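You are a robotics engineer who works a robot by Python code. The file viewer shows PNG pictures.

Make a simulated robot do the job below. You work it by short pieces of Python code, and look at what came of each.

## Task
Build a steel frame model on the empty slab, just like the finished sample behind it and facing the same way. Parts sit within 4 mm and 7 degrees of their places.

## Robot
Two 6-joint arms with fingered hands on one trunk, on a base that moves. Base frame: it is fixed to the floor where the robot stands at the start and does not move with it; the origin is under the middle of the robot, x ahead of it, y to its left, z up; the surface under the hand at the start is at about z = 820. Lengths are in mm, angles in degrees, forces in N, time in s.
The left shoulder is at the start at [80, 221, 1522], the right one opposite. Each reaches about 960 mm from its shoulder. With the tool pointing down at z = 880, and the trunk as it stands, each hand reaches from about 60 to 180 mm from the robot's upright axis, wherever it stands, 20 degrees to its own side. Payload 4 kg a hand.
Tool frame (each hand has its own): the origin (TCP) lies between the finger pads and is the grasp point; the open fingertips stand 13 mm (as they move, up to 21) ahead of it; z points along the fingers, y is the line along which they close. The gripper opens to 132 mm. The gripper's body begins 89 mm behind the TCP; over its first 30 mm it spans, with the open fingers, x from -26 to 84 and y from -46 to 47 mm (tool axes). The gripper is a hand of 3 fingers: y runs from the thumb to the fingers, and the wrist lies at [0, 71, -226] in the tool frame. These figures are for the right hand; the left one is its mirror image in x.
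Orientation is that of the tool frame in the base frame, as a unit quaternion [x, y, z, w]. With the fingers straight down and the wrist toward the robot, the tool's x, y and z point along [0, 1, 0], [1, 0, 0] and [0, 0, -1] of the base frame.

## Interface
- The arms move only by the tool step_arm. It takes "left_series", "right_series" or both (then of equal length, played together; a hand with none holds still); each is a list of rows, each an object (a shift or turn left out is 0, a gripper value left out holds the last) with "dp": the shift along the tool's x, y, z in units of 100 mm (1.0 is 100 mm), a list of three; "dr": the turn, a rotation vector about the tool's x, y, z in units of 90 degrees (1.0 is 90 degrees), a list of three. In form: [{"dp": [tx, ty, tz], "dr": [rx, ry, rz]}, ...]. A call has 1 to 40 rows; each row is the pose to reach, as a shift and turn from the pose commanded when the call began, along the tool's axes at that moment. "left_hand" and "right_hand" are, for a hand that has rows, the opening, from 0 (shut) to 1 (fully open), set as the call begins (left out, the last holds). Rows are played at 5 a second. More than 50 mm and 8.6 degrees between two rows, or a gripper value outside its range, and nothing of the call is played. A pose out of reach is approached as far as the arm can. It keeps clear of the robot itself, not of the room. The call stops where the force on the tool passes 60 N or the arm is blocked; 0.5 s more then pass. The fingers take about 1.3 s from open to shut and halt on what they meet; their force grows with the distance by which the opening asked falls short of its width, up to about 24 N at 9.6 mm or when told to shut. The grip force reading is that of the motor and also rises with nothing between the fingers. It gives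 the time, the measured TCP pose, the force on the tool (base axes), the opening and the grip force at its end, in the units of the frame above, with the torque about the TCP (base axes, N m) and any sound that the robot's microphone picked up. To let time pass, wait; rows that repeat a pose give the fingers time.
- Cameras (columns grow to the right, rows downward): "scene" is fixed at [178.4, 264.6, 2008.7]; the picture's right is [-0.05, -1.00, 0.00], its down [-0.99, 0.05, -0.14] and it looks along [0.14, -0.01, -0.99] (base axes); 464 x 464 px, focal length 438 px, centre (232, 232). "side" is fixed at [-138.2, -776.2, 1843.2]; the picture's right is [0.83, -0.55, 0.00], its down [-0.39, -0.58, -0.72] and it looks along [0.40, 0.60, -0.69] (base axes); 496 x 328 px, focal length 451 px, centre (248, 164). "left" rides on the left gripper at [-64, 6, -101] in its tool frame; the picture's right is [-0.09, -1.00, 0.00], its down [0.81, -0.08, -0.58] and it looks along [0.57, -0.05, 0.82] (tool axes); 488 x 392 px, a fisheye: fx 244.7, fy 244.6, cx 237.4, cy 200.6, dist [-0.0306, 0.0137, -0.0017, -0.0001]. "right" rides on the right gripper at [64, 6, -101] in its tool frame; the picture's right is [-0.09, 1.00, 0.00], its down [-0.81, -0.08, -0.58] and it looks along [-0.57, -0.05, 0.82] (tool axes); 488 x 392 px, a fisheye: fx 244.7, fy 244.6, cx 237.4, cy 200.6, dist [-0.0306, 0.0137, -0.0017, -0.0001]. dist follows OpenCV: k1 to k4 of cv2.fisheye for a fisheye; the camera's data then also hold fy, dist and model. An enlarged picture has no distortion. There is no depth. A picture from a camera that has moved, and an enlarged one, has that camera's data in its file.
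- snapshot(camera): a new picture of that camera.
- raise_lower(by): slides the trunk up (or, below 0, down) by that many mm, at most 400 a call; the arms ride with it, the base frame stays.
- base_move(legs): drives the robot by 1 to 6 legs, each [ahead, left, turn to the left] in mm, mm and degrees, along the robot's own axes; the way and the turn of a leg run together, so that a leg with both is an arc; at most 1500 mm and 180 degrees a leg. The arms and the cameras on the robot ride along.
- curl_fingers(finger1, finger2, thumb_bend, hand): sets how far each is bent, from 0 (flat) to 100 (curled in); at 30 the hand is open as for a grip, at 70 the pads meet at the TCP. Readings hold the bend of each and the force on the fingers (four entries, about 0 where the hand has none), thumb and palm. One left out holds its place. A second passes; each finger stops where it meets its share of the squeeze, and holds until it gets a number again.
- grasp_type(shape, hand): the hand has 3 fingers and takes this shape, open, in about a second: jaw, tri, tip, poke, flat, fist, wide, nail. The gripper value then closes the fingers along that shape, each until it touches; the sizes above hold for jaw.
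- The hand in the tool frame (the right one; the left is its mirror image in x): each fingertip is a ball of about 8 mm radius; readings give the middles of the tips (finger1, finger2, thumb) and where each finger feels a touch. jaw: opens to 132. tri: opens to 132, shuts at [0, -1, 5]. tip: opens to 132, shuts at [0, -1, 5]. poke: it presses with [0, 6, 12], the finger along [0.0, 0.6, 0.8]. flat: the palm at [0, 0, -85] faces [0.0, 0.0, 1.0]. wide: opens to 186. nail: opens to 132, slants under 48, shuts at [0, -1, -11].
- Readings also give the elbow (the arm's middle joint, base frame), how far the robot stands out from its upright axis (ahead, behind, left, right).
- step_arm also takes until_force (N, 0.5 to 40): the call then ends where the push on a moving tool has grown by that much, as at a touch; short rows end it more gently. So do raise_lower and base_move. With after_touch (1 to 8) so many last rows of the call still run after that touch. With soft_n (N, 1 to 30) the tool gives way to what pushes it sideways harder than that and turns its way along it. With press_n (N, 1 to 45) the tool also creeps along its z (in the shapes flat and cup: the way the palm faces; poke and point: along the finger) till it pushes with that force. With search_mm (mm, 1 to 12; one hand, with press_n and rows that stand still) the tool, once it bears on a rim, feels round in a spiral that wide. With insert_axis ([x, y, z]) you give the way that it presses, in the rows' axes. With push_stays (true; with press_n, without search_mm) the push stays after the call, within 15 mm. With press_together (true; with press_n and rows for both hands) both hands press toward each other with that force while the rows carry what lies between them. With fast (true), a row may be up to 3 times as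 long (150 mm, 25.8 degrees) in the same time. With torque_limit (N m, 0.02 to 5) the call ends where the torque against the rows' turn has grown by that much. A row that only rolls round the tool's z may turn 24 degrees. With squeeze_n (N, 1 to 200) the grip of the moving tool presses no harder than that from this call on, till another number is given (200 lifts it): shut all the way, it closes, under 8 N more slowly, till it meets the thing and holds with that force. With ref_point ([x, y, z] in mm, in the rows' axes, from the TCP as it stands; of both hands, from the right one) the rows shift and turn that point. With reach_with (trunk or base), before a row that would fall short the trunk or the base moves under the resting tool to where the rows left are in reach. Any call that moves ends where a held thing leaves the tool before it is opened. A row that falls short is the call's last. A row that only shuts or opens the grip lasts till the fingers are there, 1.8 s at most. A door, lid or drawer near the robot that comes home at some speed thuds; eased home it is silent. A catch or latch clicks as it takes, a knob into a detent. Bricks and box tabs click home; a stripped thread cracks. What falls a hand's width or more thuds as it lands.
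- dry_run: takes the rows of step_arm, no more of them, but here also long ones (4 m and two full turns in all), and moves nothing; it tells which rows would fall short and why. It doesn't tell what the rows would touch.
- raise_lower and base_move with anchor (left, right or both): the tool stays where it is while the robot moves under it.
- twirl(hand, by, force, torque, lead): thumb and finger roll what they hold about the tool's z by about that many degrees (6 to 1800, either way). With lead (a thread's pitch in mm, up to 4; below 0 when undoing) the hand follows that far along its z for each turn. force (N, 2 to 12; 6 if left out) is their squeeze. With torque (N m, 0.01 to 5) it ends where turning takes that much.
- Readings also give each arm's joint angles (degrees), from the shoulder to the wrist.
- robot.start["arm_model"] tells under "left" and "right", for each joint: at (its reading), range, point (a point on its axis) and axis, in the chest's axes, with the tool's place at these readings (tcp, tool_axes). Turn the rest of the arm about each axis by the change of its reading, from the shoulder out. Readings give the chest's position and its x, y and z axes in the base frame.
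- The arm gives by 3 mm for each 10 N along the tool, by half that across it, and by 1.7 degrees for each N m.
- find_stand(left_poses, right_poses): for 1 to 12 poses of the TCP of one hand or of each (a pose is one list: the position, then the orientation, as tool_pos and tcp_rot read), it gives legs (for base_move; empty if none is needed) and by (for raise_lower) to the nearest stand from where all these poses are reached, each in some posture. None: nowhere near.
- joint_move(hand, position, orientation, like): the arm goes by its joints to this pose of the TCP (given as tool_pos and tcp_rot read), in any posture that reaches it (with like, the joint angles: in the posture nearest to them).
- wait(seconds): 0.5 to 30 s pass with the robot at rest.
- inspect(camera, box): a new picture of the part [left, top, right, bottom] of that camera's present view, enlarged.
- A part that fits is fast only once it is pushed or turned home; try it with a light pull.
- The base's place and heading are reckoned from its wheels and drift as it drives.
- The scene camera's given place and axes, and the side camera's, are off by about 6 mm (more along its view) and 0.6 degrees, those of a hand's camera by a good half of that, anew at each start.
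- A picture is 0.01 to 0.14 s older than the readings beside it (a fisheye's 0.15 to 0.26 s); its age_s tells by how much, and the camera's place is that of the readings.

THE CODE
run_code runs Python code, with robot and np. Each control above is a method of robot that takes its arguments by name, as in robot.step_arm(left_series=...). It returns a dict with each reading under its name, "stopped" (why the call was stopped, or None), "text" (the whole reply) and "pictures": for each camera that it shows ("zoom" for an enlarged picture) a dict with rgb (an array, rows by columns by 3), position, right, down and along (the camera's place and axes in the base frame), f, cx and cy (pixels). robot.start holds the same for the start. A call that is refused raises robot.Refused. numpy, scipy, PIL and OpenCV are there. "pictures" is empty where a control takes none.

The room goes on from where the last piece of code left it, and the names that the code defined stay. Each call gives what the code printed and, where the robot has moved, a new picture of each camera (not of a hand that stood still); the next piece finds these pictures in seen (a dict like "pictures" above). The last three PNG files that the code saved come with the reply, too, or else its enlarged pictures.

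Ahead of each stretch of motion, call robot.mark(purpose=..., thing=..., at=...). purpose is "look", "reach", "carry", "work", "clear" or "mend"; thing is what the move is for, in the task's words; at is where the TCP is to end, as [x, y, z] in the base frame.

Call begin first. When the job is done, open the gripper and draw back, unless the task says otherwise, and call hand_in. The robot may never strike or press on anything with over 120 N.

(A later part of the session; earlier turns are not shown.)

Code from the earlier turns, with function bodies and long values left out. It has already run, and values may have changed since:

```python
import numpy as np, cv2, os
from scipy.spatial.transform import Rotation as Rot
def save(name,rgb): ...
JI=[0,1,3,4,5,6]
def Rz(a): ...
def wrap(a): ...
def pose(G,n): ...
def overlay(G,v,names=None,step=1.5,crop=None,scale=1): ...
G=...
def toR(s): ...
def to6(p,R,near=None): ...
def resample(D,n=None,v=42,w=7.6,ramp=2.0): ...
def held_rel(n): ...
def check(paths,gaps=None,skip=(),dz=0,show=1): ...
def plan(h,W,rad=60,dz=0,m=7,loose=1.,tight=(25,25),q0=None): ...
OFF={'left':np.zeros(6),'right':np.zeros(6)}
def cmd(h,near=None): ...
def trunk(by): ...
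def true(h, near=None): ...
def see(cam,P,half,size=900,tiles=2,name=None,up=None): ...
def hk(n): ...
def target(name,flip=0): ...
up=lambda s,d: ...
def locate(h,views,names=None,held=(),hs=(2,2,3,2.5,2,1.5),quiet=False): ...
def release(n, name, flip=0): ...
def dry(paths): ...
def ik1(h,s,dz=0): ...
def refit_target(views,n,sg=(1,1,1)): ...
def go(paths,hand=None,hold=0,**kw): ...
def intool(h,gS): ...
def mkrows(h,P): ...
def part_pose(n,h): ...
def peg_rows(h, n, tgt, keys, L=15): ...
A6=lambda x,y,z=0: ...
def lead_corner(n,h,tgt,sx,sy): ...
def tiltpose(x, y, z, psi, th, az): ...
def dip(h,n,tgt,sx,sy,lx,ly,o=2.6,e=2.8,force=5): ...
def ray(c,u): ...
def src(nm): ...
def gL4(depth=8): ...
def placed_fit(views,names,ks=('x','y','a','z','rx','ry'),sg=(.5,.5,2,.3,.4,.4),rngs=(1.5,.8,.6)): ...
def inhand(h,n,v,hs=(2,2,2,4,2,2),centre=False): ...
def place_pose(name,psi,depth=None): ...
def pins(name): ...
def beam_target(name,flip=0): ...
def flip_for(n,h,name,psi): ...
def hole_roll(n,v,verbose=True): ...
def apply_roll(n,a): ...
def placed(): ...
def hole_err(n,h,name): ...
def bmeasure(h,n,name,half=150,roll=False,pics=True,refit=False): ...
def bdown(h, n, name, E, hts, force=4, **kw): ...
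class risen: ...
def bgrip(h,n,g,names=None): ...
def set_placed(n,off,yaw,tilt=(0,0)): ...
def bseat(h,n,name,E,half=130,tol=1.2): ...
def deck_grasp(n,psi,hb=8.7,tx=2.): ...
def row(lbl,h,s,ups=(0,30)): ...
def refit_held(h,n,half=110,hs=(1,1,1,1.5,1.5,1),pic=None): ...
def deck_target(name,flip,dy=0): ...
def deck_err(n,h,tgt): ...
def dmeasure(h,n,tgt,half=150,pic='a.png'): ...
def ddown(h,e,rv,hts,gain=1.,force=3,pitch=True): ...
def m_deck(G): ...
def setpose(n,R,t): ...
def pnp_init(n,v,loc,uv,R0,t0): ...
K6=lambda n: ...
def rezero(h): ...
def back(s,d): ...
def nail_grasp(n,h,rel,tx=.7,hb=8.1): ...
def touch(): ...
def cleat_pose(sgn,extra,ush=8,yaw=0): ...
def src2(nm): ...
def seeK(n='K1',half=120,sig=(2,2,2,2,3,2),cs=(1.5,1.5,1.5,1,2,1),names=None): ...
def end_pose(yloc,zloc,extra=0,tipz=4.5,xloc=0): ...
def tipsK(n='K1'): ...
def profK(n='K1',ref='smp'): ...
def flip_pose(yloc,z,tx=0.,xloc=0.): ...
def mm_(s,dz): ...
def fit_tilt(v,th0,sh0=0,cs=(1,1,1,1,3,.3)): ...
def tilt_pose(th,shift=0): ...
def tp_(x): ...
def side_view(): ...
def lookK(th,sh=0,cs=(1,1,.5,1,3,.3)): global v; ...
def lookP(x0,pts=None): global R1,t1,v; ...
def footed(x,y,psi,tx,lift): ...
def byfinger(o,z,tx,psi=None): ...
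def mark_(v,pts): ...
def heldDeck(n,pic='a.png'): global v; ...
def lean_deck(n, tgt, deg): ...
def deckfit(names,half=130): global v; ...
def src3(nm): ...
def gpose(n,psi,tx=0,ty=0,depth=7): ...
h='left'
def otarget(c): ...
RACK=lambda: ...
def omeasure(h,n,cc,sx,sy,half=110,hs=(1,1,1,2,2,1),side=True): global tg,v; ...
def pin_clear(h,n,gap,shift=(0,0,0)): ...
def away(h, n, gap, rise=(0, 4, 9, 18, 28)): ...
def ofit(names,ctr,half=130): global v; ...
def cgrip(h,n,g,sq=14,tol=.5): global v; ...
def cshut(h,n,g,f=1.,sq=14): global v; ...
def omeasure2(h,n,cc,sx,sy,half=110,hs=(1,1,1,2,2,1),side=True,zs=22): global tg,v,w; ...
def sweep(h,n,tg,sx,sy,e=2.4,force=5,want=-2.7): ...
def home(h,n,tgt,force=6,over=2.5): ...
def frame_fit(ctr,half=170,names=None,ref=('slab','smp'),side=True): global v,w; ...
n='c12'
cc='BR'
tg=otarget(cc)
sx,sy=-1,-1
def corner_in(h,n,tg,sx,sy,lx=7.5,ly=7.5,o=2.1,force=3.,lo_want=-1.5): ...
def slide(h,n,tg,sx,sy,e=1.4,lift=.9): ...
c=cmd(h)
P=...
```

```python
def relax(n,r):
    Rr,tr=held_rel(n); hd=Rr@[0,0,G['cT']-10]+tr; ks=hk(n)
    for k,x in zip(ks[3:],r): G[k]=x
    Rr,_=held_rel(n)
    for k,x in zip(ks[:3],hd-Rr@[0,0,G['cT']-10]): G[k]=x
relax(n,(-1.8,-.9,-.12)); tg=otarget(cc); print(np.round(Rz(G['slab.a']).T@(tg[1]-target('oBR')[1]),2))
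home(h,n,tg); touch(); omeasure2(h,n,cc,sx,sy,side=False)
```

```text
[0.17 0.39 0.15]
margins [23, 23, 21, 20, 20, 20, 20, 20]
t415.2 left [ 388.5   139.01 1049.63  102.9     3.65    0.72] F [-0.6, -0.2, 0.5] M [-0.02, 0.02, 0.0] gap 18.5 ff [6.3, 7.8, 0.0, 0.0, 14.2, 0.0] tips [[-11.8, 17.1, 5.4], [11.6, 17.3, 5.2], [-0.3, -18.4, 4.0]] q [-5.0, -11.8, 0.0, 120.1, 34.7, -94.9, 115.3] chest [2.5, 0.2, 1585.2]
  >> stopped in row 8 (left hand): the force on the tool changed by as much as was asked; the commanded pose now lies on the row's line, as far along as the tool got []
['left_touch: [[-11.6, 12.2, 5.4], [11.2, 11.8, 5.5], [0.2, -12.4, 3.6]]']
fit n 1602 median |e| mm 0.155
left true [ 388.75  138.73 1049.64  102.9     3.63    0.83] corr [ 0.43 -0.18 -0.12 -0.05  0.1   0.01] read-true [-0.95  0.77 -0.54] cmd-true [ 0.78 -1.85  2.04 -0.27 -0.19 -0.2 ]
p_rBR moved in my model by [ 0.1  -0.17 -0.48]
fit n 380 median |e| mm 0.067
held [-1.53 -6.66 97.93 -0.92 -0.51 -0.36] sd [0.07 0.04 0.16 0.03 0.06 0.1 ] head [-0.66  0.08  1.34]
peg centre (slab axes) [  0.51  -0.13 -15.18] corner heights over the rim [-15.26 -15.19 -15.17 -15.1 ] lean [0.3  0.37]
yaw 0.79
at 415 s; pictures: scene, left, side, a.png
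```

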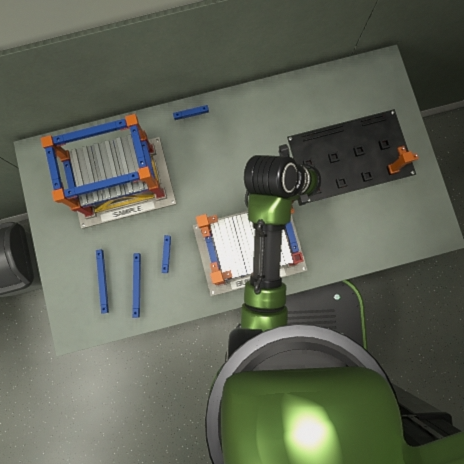

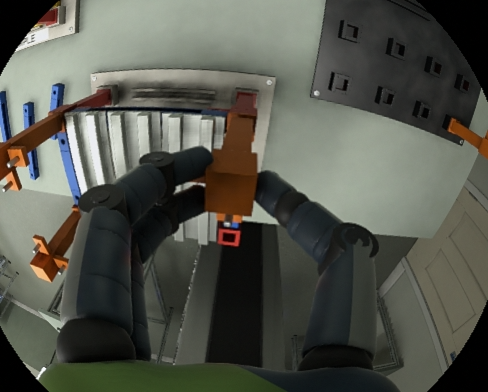

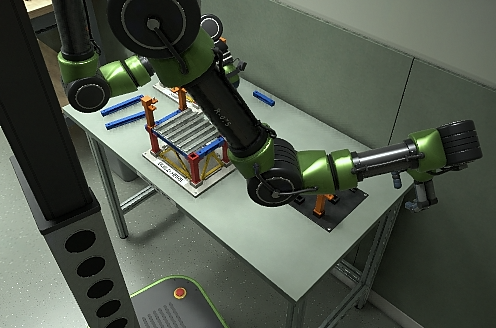

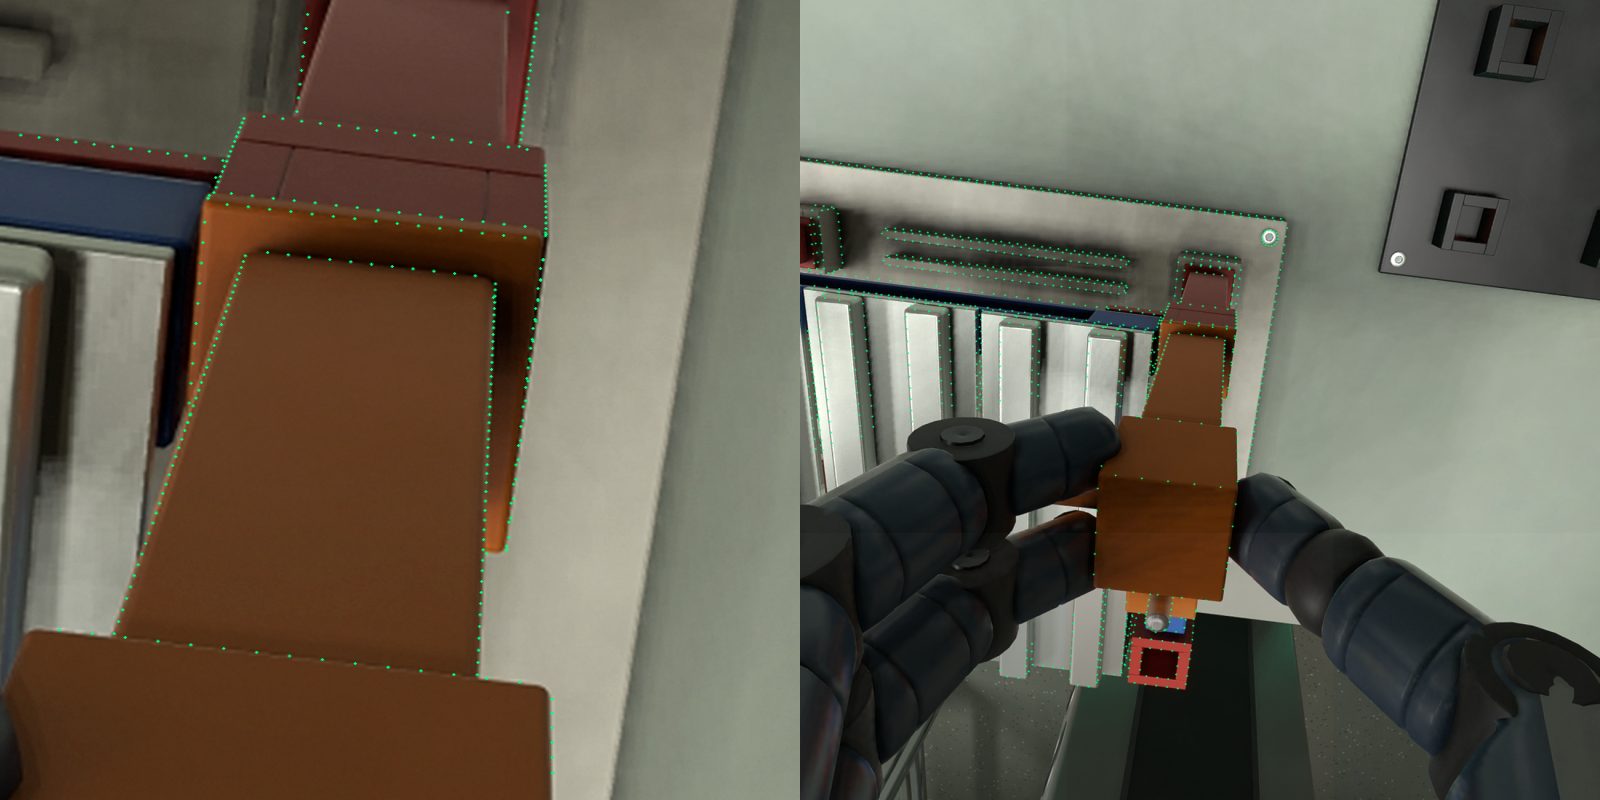

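```python
print(pin_clear(h,n,27))
P0=away(h,n,27,rise=(0,2,7,17,28)); P0=np.r_[P0,[up(P0[-1],10)]]
Rw,tw=part_pose(n,h); release(n,'oBR'); G['p_oBR.x'],G['p_oBR.y']=tw[:2]; G['p_oBR.z']=.15
robot.mark(purpose='clear',thing='back-right upper column',at=[float(x) for x in (P0[-1]-OFF[h])[:3]])
go({h:P0},hand={h:27/132}); touch()
frame_fit(target('oBR')[1]+[-10,30,20],names=['p_rBR','p_oBR','p_rBL','p_oBL','p_1B'],ref=('slab','rack'),side=False)
n='c03'
for dz in(-70,-80,-90):
    for tx in(2,5):
        g=gpose(n,12.1,tx,depth=7.8); print(dz,tx,[ (round(ik1(h,up(g,u),dz)[1],1)) for u in(0,12,24)],None if ik1(h,g,dz)[0] is None else np.round(ik1(h,g,dz)[0][JI]))
for tx in(2,5):
    s_=place_pose('oFR',102.2); s_[4]=tx
    for lx,ly in((0,0),(7,7),(7,-7),(-7,7),(-7,-7)):
        R=Rot.from_rotvec(Rz(12.2)@np.radians([-ly,lx,0])).as_matrix(); t0=target('oFR')[1]-[0,0,15]
        x=to6(t0+R@(s_[:3]-t0)+[0,0,24 if lx else 0],R@toR(s_),102); print(tx,lx,ly,np.round(x),round(ik1(h,x)[1],1),np.round(ik1(h,x)[0][JI]))
```

```text
[np.float64(15.0), np.float64(1.8)]
t417.7 left [ 387.38  139.32 1088.71  102.94    3.31    0.88] F [0.3, -0.3, -0.1] M [0.01, 0.06, 0.03] gap 25.4 ff [0.0, 0.0, 0.0, 0.0, 0.0, 0.1] tips [[-12.5, 21.1, 5.3], [11.6, 21.6, 6.1], [-0.1, -21.4, 4.1]] q [-4.5, -10.4, 0.0, 125.4, 35.8, -100.6, 119.0] chest [2.2, 0.2, 1585.3]
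[]
fit n 1263 median |e| mm 0.169
left true [ 387.07  138.28 1087.64  102.96    3.4     0.91] corr [-0.22 -1.16 -1.11  0.08  0.05  0.02] read-true [-1.47  1.32  0.76] cmd-true [ 3.16 -1.24  2.03 -0.33  0.03 -0.28]
p_rBR off [ 0.43 -0.6   0.15] head off [-0.78 -0.52  0.14] yaw 0.60
p_oBR off [ 0.55 -0.5   0.15] head off [ 0.96 -0.27  0.15] yaw 0.81
p_rBL off [-0.47 -0.32  0.15] head off [-0.29 -1.67  0.14] yaw 0.35
p_oBL off [-0.25 -1.83  0.15] head off [-0.45 -2.32  0.15] yaw 0.74
p_1B off [-1.06  0.29  0.06]  yaw 0.02
-70 2 [np.float64(15.6), np.float64(12.1), np.float64(9.2)] [-39.  49.  26.  29. -99.  49.]
-70 5 [np.float64(14.2), np.float64(11.4), np.float64(9.0)] [ -40.   45.   34.   27. -101.   52.]
-80 2 [np.float64(12.6), np.float64(9.7), np.float64(7.2)] [ -39.   47.   31.   29. -102.   51.]
-80 5 [np.float64(11.9), np.float64(9.4), np.float64(7.1)] [ -40.   44.   38.   28. -103.   53.]
-90 2 [np.float64(10.1), np.float64(7.5), np.float64(5.3)] [ -39.   46.   35.   30. -105.   53.]
-90 5 [np.float64(9.8), np.float64(7.4), np.float64(5.3)] [ -40.   43.   41.   28. -105.   54.]
2 0 0 [ 261.  110. 1053.  102.    2.    0.] 13.0 [-16. -32. 134.  33. -83. 120.]
2 7 7 [ 272.  127. 1075.  102.   -5.    7.] 13.7 [ -0. -27. 133.  46. -98. 115.]
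2 7 -7 [ 278.  100. 1075.  102.    9.    7.] 15.1 [-20. -21. 132.  30. -97. 132.]
2 -7 7 [ 245.  121. 1075.  102.   -5.   -7.] 6.8 [ -8. -42. 140.  40. -77. 106.]
2 -7 -7 [ 251.   94. 1075.  103.    9.   -7.] 8.2 [-36. -33. 139.  16. -79. 137.]
5 0 0 [ 261.  110. 1053.  102.    5.    0.] 13.1 [-20. -31. 134.  29. -84. 124.]
5 7 7 [ 272.  127. 1075.  102.   -2.    7.] 13.3 [ -3. -27. 134.  43. -98. 117.]
5 7 -7 [ 278.  100. 1075.  101.   12.    7.] 15.8 [-23. -20. 131.  27. -99. 134.]
5 -7 7 [ 245.  121. 1075.  102.   -2.   -7.] 6.3 [-13. -41. 141.  36. -76. 112.]
5 -7 -7 [ 251.   94. 1075.  103.   12.   -7.] 8.9 [-39. -31. 138.  13. -81. 140.]
at 418 s; pictures: scene, left, side, a.png
```

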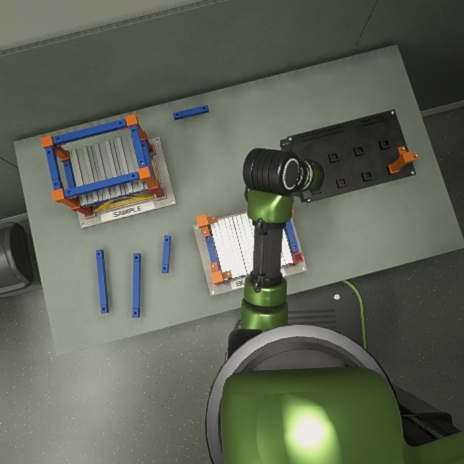

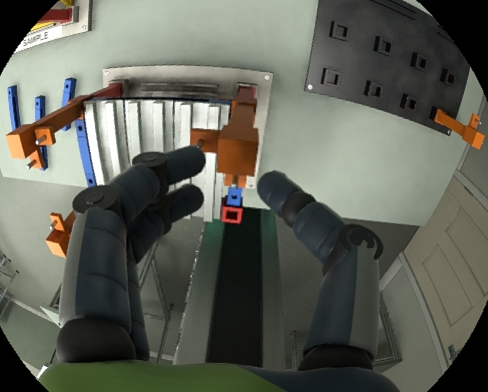

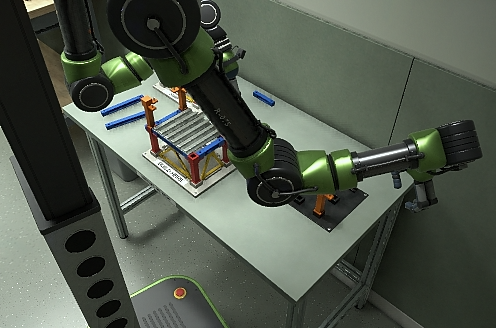

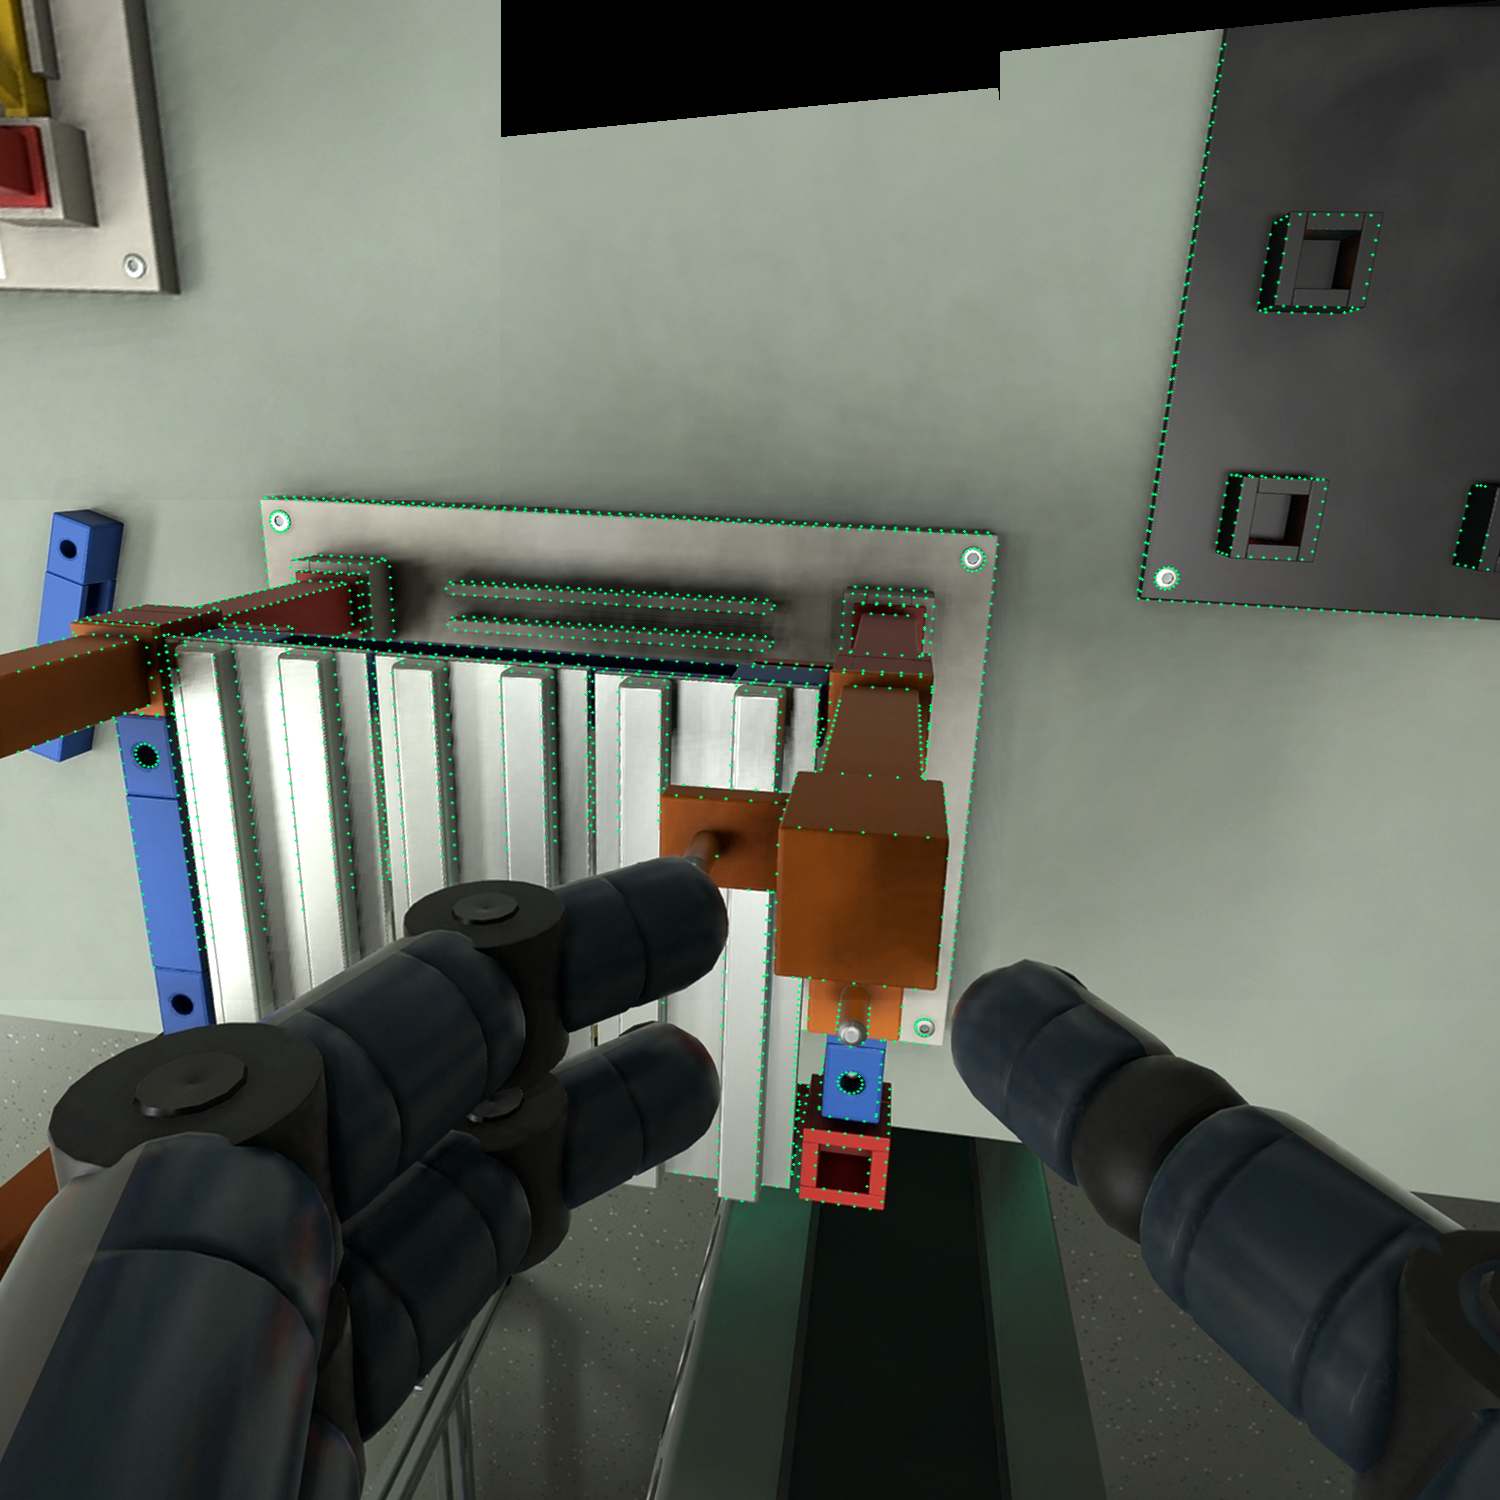

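```python
DZ=80; g=gpose(n,G[n+'.a'],3,depth=7.8); hv=up(g,24+DZ); s=true(h)
W=[s,np.array([440,0,1080,70,5,-4]),hv]
D=plan(h,W,rad=100,m=6); P=resample(D,ramp=2,v=44); check({h:P},{h:35},show=1); check({h:up(hv,-DZ)[None]},{h:35},dz=-DZ,show=1)
u=np.linspace(0,1,len(P))[:,None]; Pc=P+OFF[h]*(1-u)+np.array([1,-1,2,-.2,-.1,0])*u
if dry({h:Pc}):
    robot.mark(purpose='reach',thing='front-right upper column',at=[float(x) for x in g[:3]])
    go({h:Pc},hand={h:35/132})
    v=see(h,pose(G,n)[1]+[0,0,50],170,1200,3); locate(h,[v],names=RACK()); intool(h,hv)
```

```text
0 | l [ 390  131 1087  101    3    1] q[  -6   -9  124   35 -100  119] m 15   21 p_oBR | arms 302
 1 | l [ 398  109 1086   96    4    0] q[ -10   -7  122   35 -101  117] m 14   19 p_oBR | arms 302
 2 | l [ 409   80 1084   89    4   -1] q[ -15   -4  118   35 -101  115] m 14   25 p_oBR | arms 302
 3 | l [ 421   50 1083   82    4   -2] q[ -19   -1  115   36 -101  112] m 14   48 p_oBR | arms 279
 4 | l [ 431   21 1080   75    4   -3] q[ -22    2  111   36 -102  108] m 13   72 p_oBR | arms 259
 5 | l [ 440   -7 1077   68    4   -3] q[ -25    6  106   37 -103  104] m 12  100 p_oBR | arms 241
 6 | l [ 449  -34 1073   61    4   -3] q[ -28    9  101   37 -104   99] m 11  127 p_oBR | arms 226
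 7 | l [ 457  -58 1069   54    4   -3] q[ -30   13   95   37 -106   94] m  9  150 p_oFL | arms 213
 8 | l [ 466  -82 1064   47    4   -3] q[ -32   17   88   37 -107   89] m  8  136 c03 | arms 200
 9 | l [ 475 -106 1060   40    4   -3] q[ -33   22   81   37 -108   83] m  7  120 c03 | arms 171
10 | l [ 485 -128 1055   33    4   -2] q[ -35   26   73   36 -109   76] m  6  106 c03 | arms 143
11 | l [ 493 -150 1050   26    4   -2] q[ -37   32   64   34 -109   70] m  6   96 c03 | arms 117
12 | l [ 499 -167 1047   19    3   -1] q[ -38   37   54   32 -109   63] m  6   91 c03 | arms 96
13 | l [ 502 -180 1045   14    3    0] q[ -39   42   45   31 -109   57] m  6   89 c03 | arms 82
14 | l [ 504 -186 1044   12    3    0] q[ -39   44   42   30 -108   55] m  7   88 c03 | arms 76
{'left m': (5.7, 12), 'left': (19.2, 'p_oBR', 1), 'arms': (76, 14)}
 0 | l [ 504 -186  964   12    3    0] q[ -39   44   42   30 -108   55] m  7   13 c03 | r [ 543 -402  993 -103    0    0] q[  29   22   83   42 -112   87] m  3  154 c03 | arms 76
{'left m': (7.1, 0), 'left': (12.9, 'c03', 0), 'right m': (3.4, 0), 'right': (154.4, 'c03', 0), 'arms': (76, 0)}
['every row is in reach']
t421.4 left [ 502.94 -184.52 1044.18   11.91    2.83   -0.31] F [-0.4, 0.3, 0.9] M [0.01, 0.02, -0.01] gap 32.6 ff [0.0, 0.0, 0.0, 0.0, 0.0, 0.0] tips [[-12.1, 25.1, 5.6], [12.1, 25.8, 6.6], [-0.2, -25.8, 3.5]] q [-39.1, 41.6, 0.0, 45.7, 30.1, -109.7, 55.6] chest [4.9, -2.3, 1583.2]
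fit n 1162 median |e| mm 0.089
left true [ 503.7  -184.1  1043.84   11.96    2.92   -0.09] corr [ 0.75  0.02 -0.59  0.23 -0.04  0.07] read-true [-0.5  -1.2   0.16] cmd-true [ 1.57 -3.2   2.32 -0.04 -0.02  0.09]
tool off by (tool axes) [ 2.27 -0.11  0.31] [-0.16 -0.08 -0.09]
at 421 s; pictures: scene, left, side, 2820_zoom.png, 2821_zoom.png, 2822_zoom.png
```

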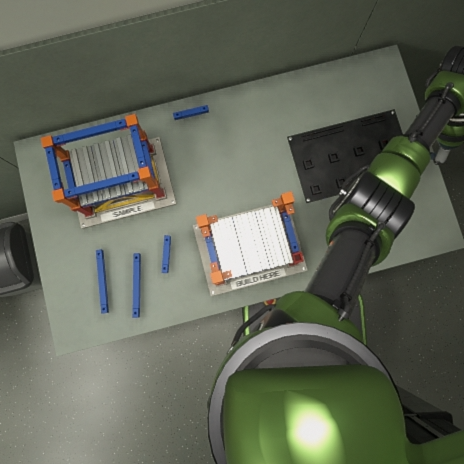

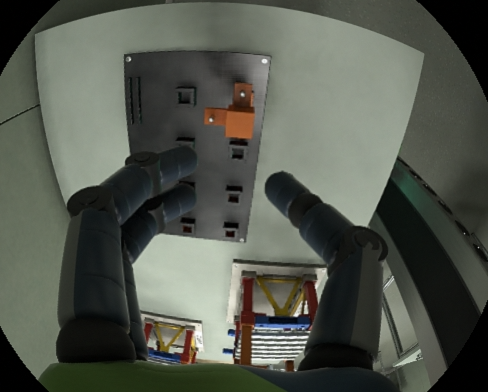

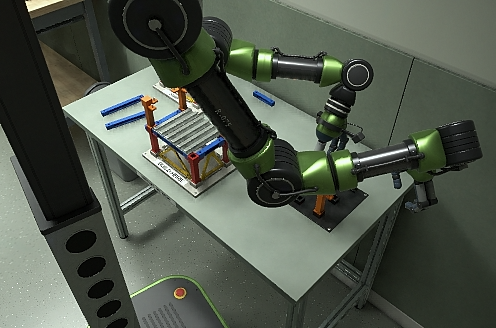

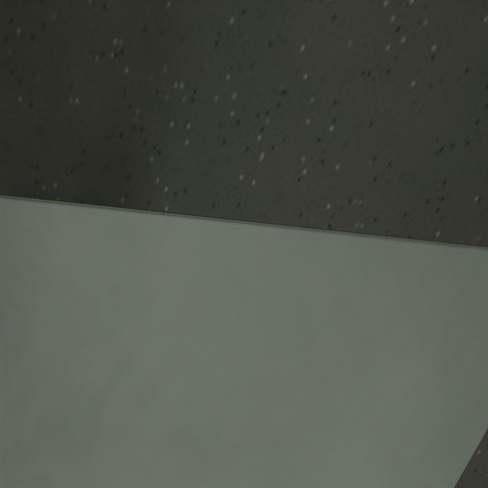

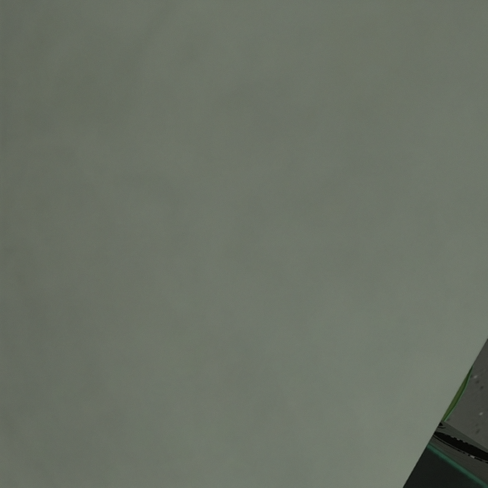

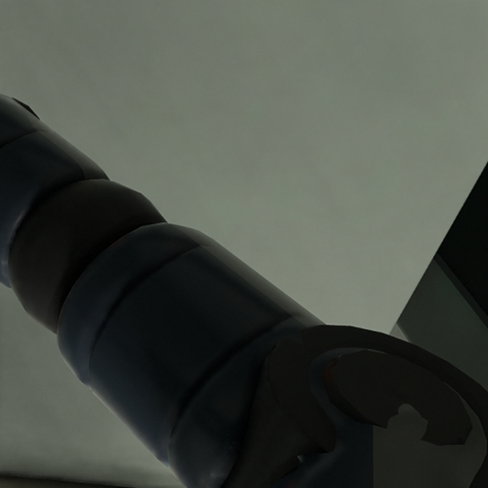

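```python
trunk(-DZ)
v=see(h,pose(G,n)[1]+[0,0,50],130,1200,3); locate(h,[v],names=RACK()); refit_target([v],n); g=gpose(n,G[n+'.a'],3,depth=7.8); intool(h,up(g,24))
P=np.array([up(g,d) for d in (21,16,12)])+OFF[h]
go({h:P}); v=see(h,pose(G,n)[1]+[0,0,60],130,1200,3); locate(h,[v],names=RACK()); e=intool(h,up(g,12))
save('a.png',overlay(G,v,RACK(),step=4))
```

```text
t422.9 left [ 503.48 -185.11  964.93   12.      2.83   -0.18] F [0.3, 0.2, 0.4] M [-0.01, -0.02, 0.02] gap 32.6 ff [0.1, 0.0, 0.1, 0.1, 0.0, 0.0] tips [[-12.1, 25.1, 5.6], [12.1, 25.8, 6.6], [-0.2, -25.8, 3.5]] q [-39.1, 41.6, 0.0, 45.7, 30.2, -109.8, 55.6] chest [5.5, -3.1, 1504.4]
t422.9 right [ 542.25 -403.04  993.57 -103.03   -0.29   -0.21] F [0.2, -0.6, -0.6] M [-0.02, 0.0, -0.02] gap 42.3 ff [0.1, 0.1, 0.0, 0.1, 0.0, 0.0] tips [[12.0, 29.8, -11.0], [-11.5, 28.7, -11.2], [0.0, -30.8, -11.5]] q [29.5, 20.9, 0.0, 84.7, 42.2, -112.3, 87.8] chest [5.5, -3.1, 1504.4]
trunk moved -78.79999999999995
fit n 1074 median |e| mm 0.102
left true [ 503.51 -184.52  965.37   11.94    2.96   -0.15] corr [-0.25  0.48  0.41  0.05 -0.13 -0.06] read-true [-0.01  0.02 -2.17] cmd-true [ 1.75 -2.78  0.79 -0.02 -0.06  0.15]
c03 moved in my model by [-0.06  0.06  0.18]
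tool off by (tool axes) [ 1.83 -0.25 -1.23] [-0.37 -0.04 -0.15]
t423.9 left [ 504.86 -185.62  951.4    12.59    2.68   -0.12] F [-0.6, -0.4, 0.3] M [-0.01, -0.02, -0.03] gap 32.6 ff [0.0, 0.0, 0.1, 0.0, 0.1, 0.1] tips [[-12.1, 25.1, 5.6], [12.1, 25.8, 6.6], [-0.2, -25.8, 3.5]] q [-39.2, 42.9, 0.0, 41.0, 29.8, -106.5, 54.4] chest [5.0, -2.9, 1504.4]
fit n 1259 median |e| mm 0.126
left true [ 504.89 -186.22  951.9    12.49    2.85   -0.03] corr [-0.33 -0.85  0.41  0.12 -0.15 -0.09] read-true [ 0.11 -0.48 -0.6 ] cmd-true [ 1.07 -2.8   1.04 -0.2   0.09  0.18]
tool off by (tool axes) [-0.13  0.65  0.29] [ 0.19 -0.15 -0.03]
at 424 s; pictures: scene, right, left, side, a.png
```

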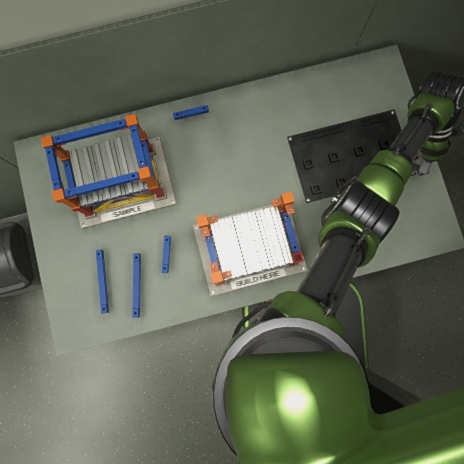

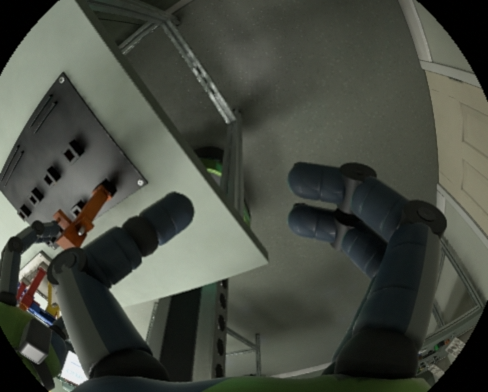

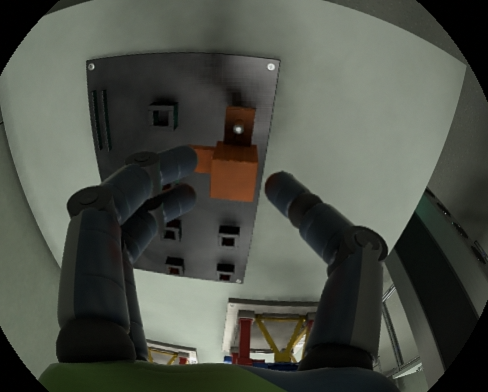

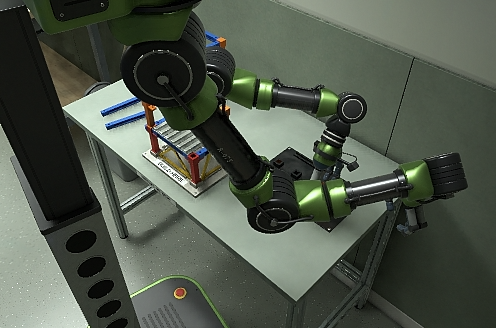

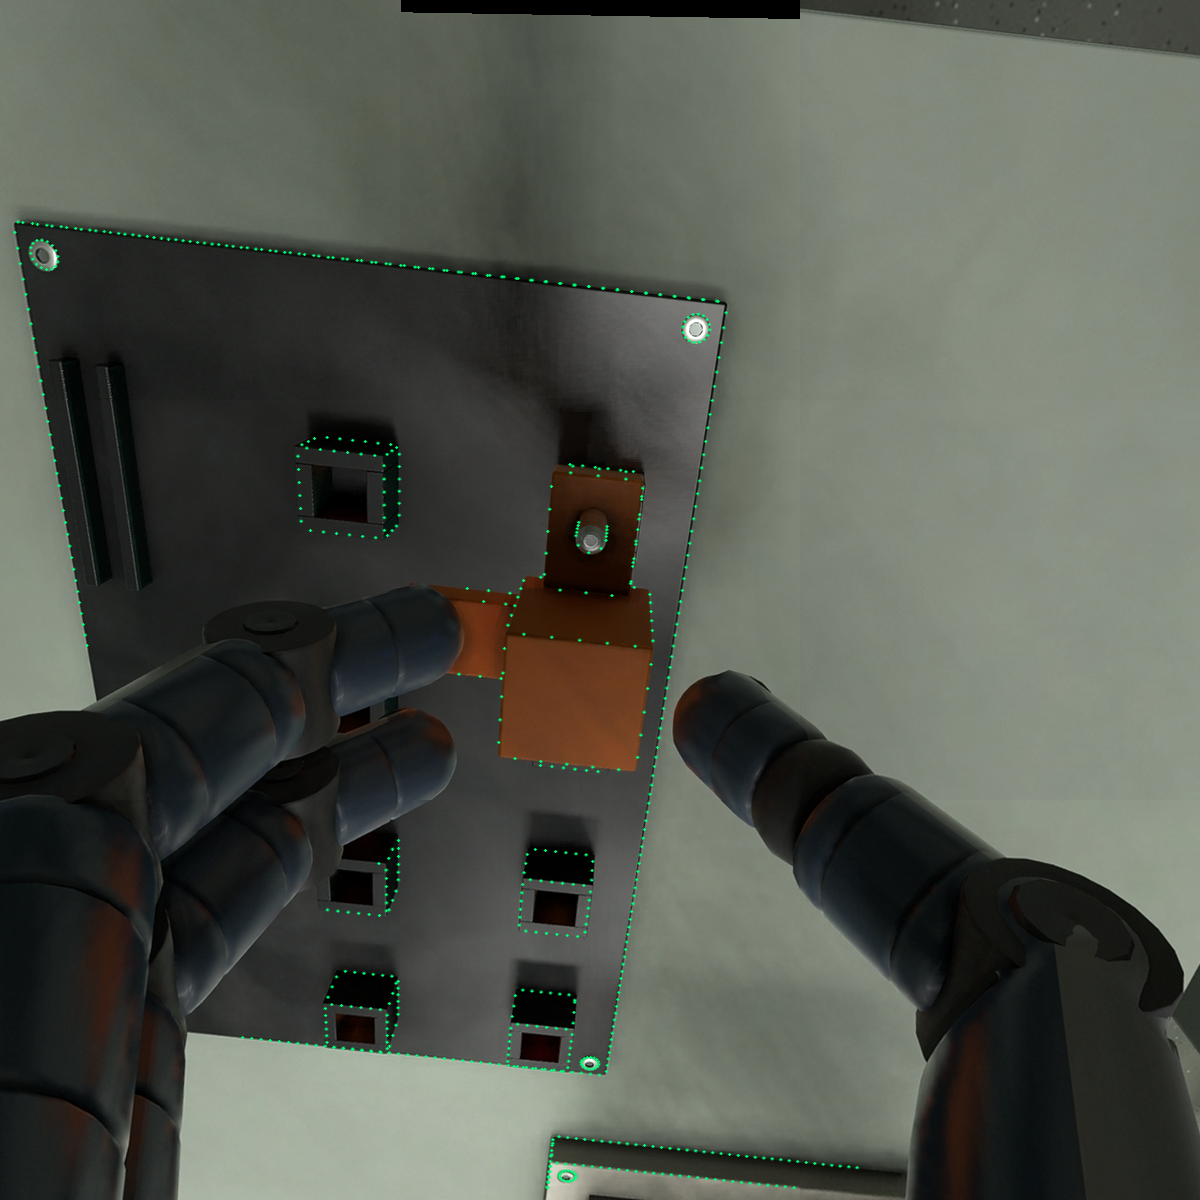

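```python
g=gpose(n,G[n+'.a'],6,depth=7.8); print(ik1(h,g)); cgrip(h,n,g); save('a.png',overlay(G,v,RACK(),step=4))
```

```text
(array([ -40.17,   41.41,    0.  ,   42.29,   27.34, -104.29,   54.41]), np.float64(10.705853697157622))
t426.4 left [ 502.18 -185.39  940.28   12.59    5.88    0.06] F [-0.8, 0.9, 0.7] M [-0.03, 0.0, 0.0] gap 32.9 ff [0.3, 0.0, 0.1, 0.0, 0.0, 0.1] tips [[-12.1, 25.1, 5.6], [12.1, 25.8, 6.6], [-0.2, -25.8, 3.5]] q [-40.2, 40.7, 0.0, 43.7, 27.5, -104.9, 54.9] chest [5.0, -2.9, 1504.4]
[]
fit n 1028 median |e| mm 0.098
left true [ 502.73 -184.81  939.44   12.4     5.95    0.22] corr [ 0.28  0.25 -1.03  0.17 -0.03 -0.18] read-true [-0.53  1.21 -0.54] cmd-true [ 2.32 -4.28  1.74 -0.29  0.14 -0.03]
tool off by (tool axes) [ 1.71 -0.97  0.6 ] [ 0.09 -0.05  0.22]
column centre in tool [-1.73  1.05  3.1 ]
at 426 s; pictures: scene, left, side, a.png
```

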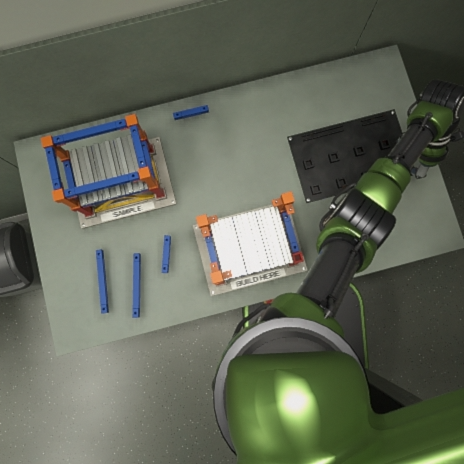

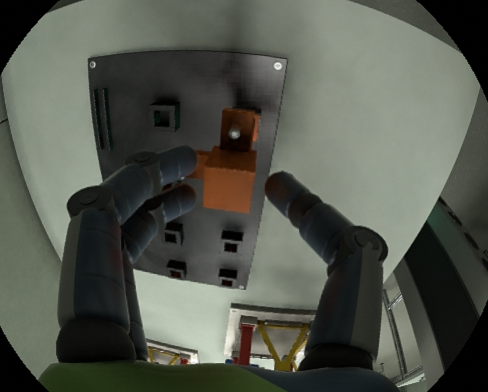

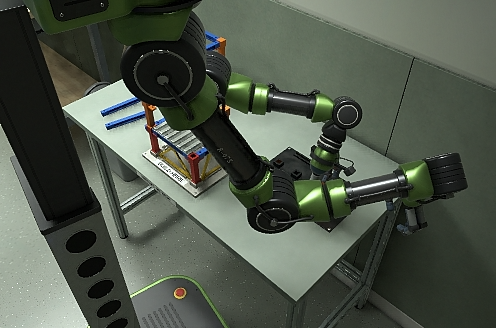

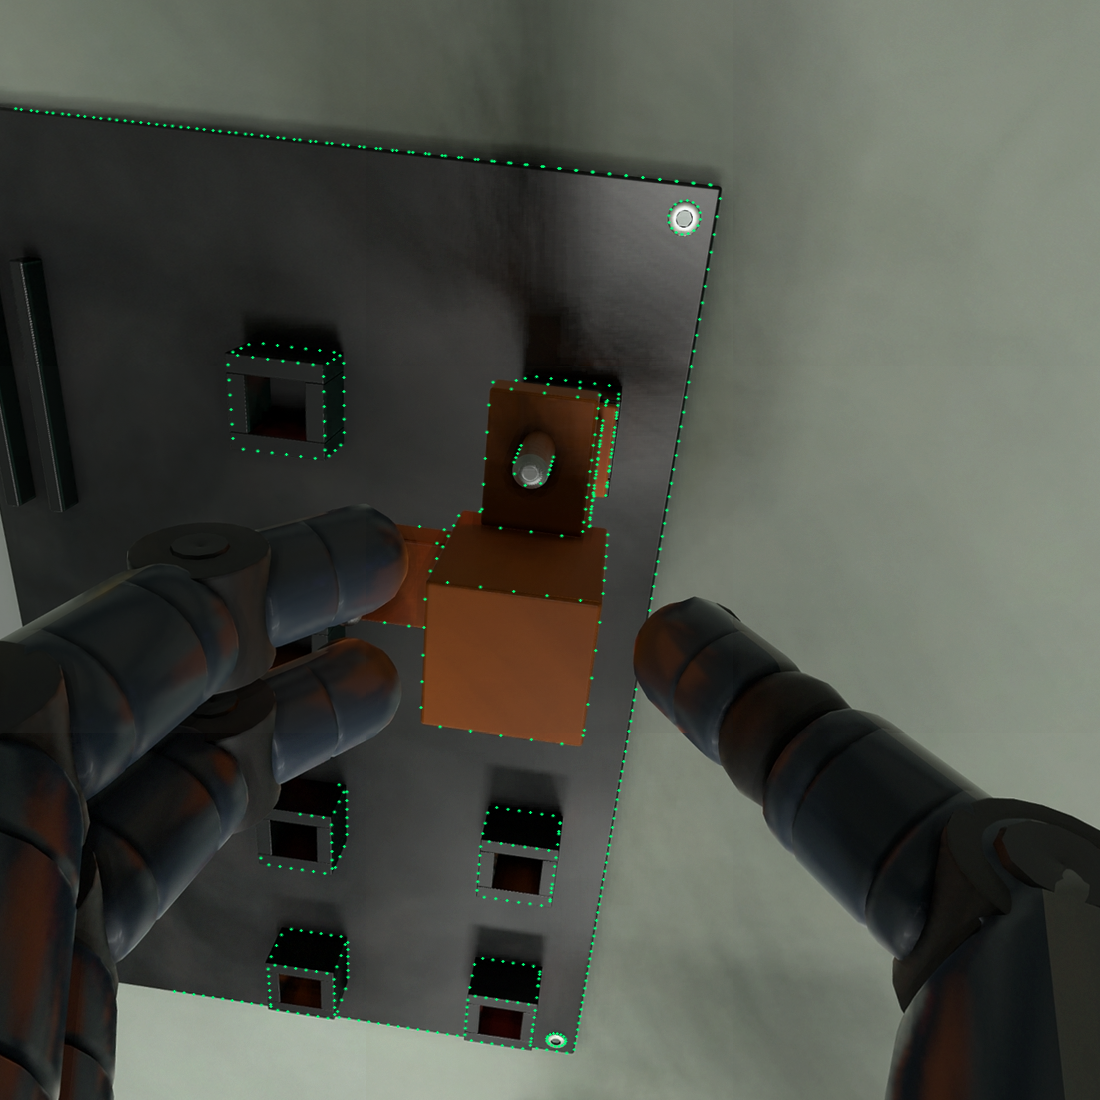

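```python
cshut(h,n,g,1.0)
```

```text
t427.7 left [ 503.75 -184.95  940.06   12.49    5.87    0.13] F [0.9, 0.8, -0.4] M [0.02, -0.01, 0.0] gap 19.5 ff [6.5, 7.3, 0.0, 0.0, 13.8, 0.1] tips [[-11.1, 18.1, 5.3], [11.8, 17.8, 4.7], [-0.4, -18.0, 4.4]] q [-40.2, 41.0, 0.0, 43.1, 27.4, -104.7, 54.8] chest [5.2, -3.1, 1504.4]
['left_touch: [[-10.8, 12.2, 4.7], [10.4, 13.2, 5.8], [0.0, -11.0, 4.3]]']
fit n 740 median |e| mm 0.120
left true [ 503.76 -185.22  940.04   12.41    5.9     0.14] corr [-0.12 -0.3  -0.03  0.01 -0.03 -0.07] read-true [-0.66  0.92 -0.94] cmd-true [ 2.53 -5.36  1.84 -0.31  0.19  0.04]
in hand [-1.34 -9.88 99.92]
fit n 297 median |e| mm 0.053
held [-1.8  -9.73 99.87  0.05 -0.26 -0.13] head [-1.11  0.3   3.57]
at 428 s; pictures: scene, left, side, a.png
```

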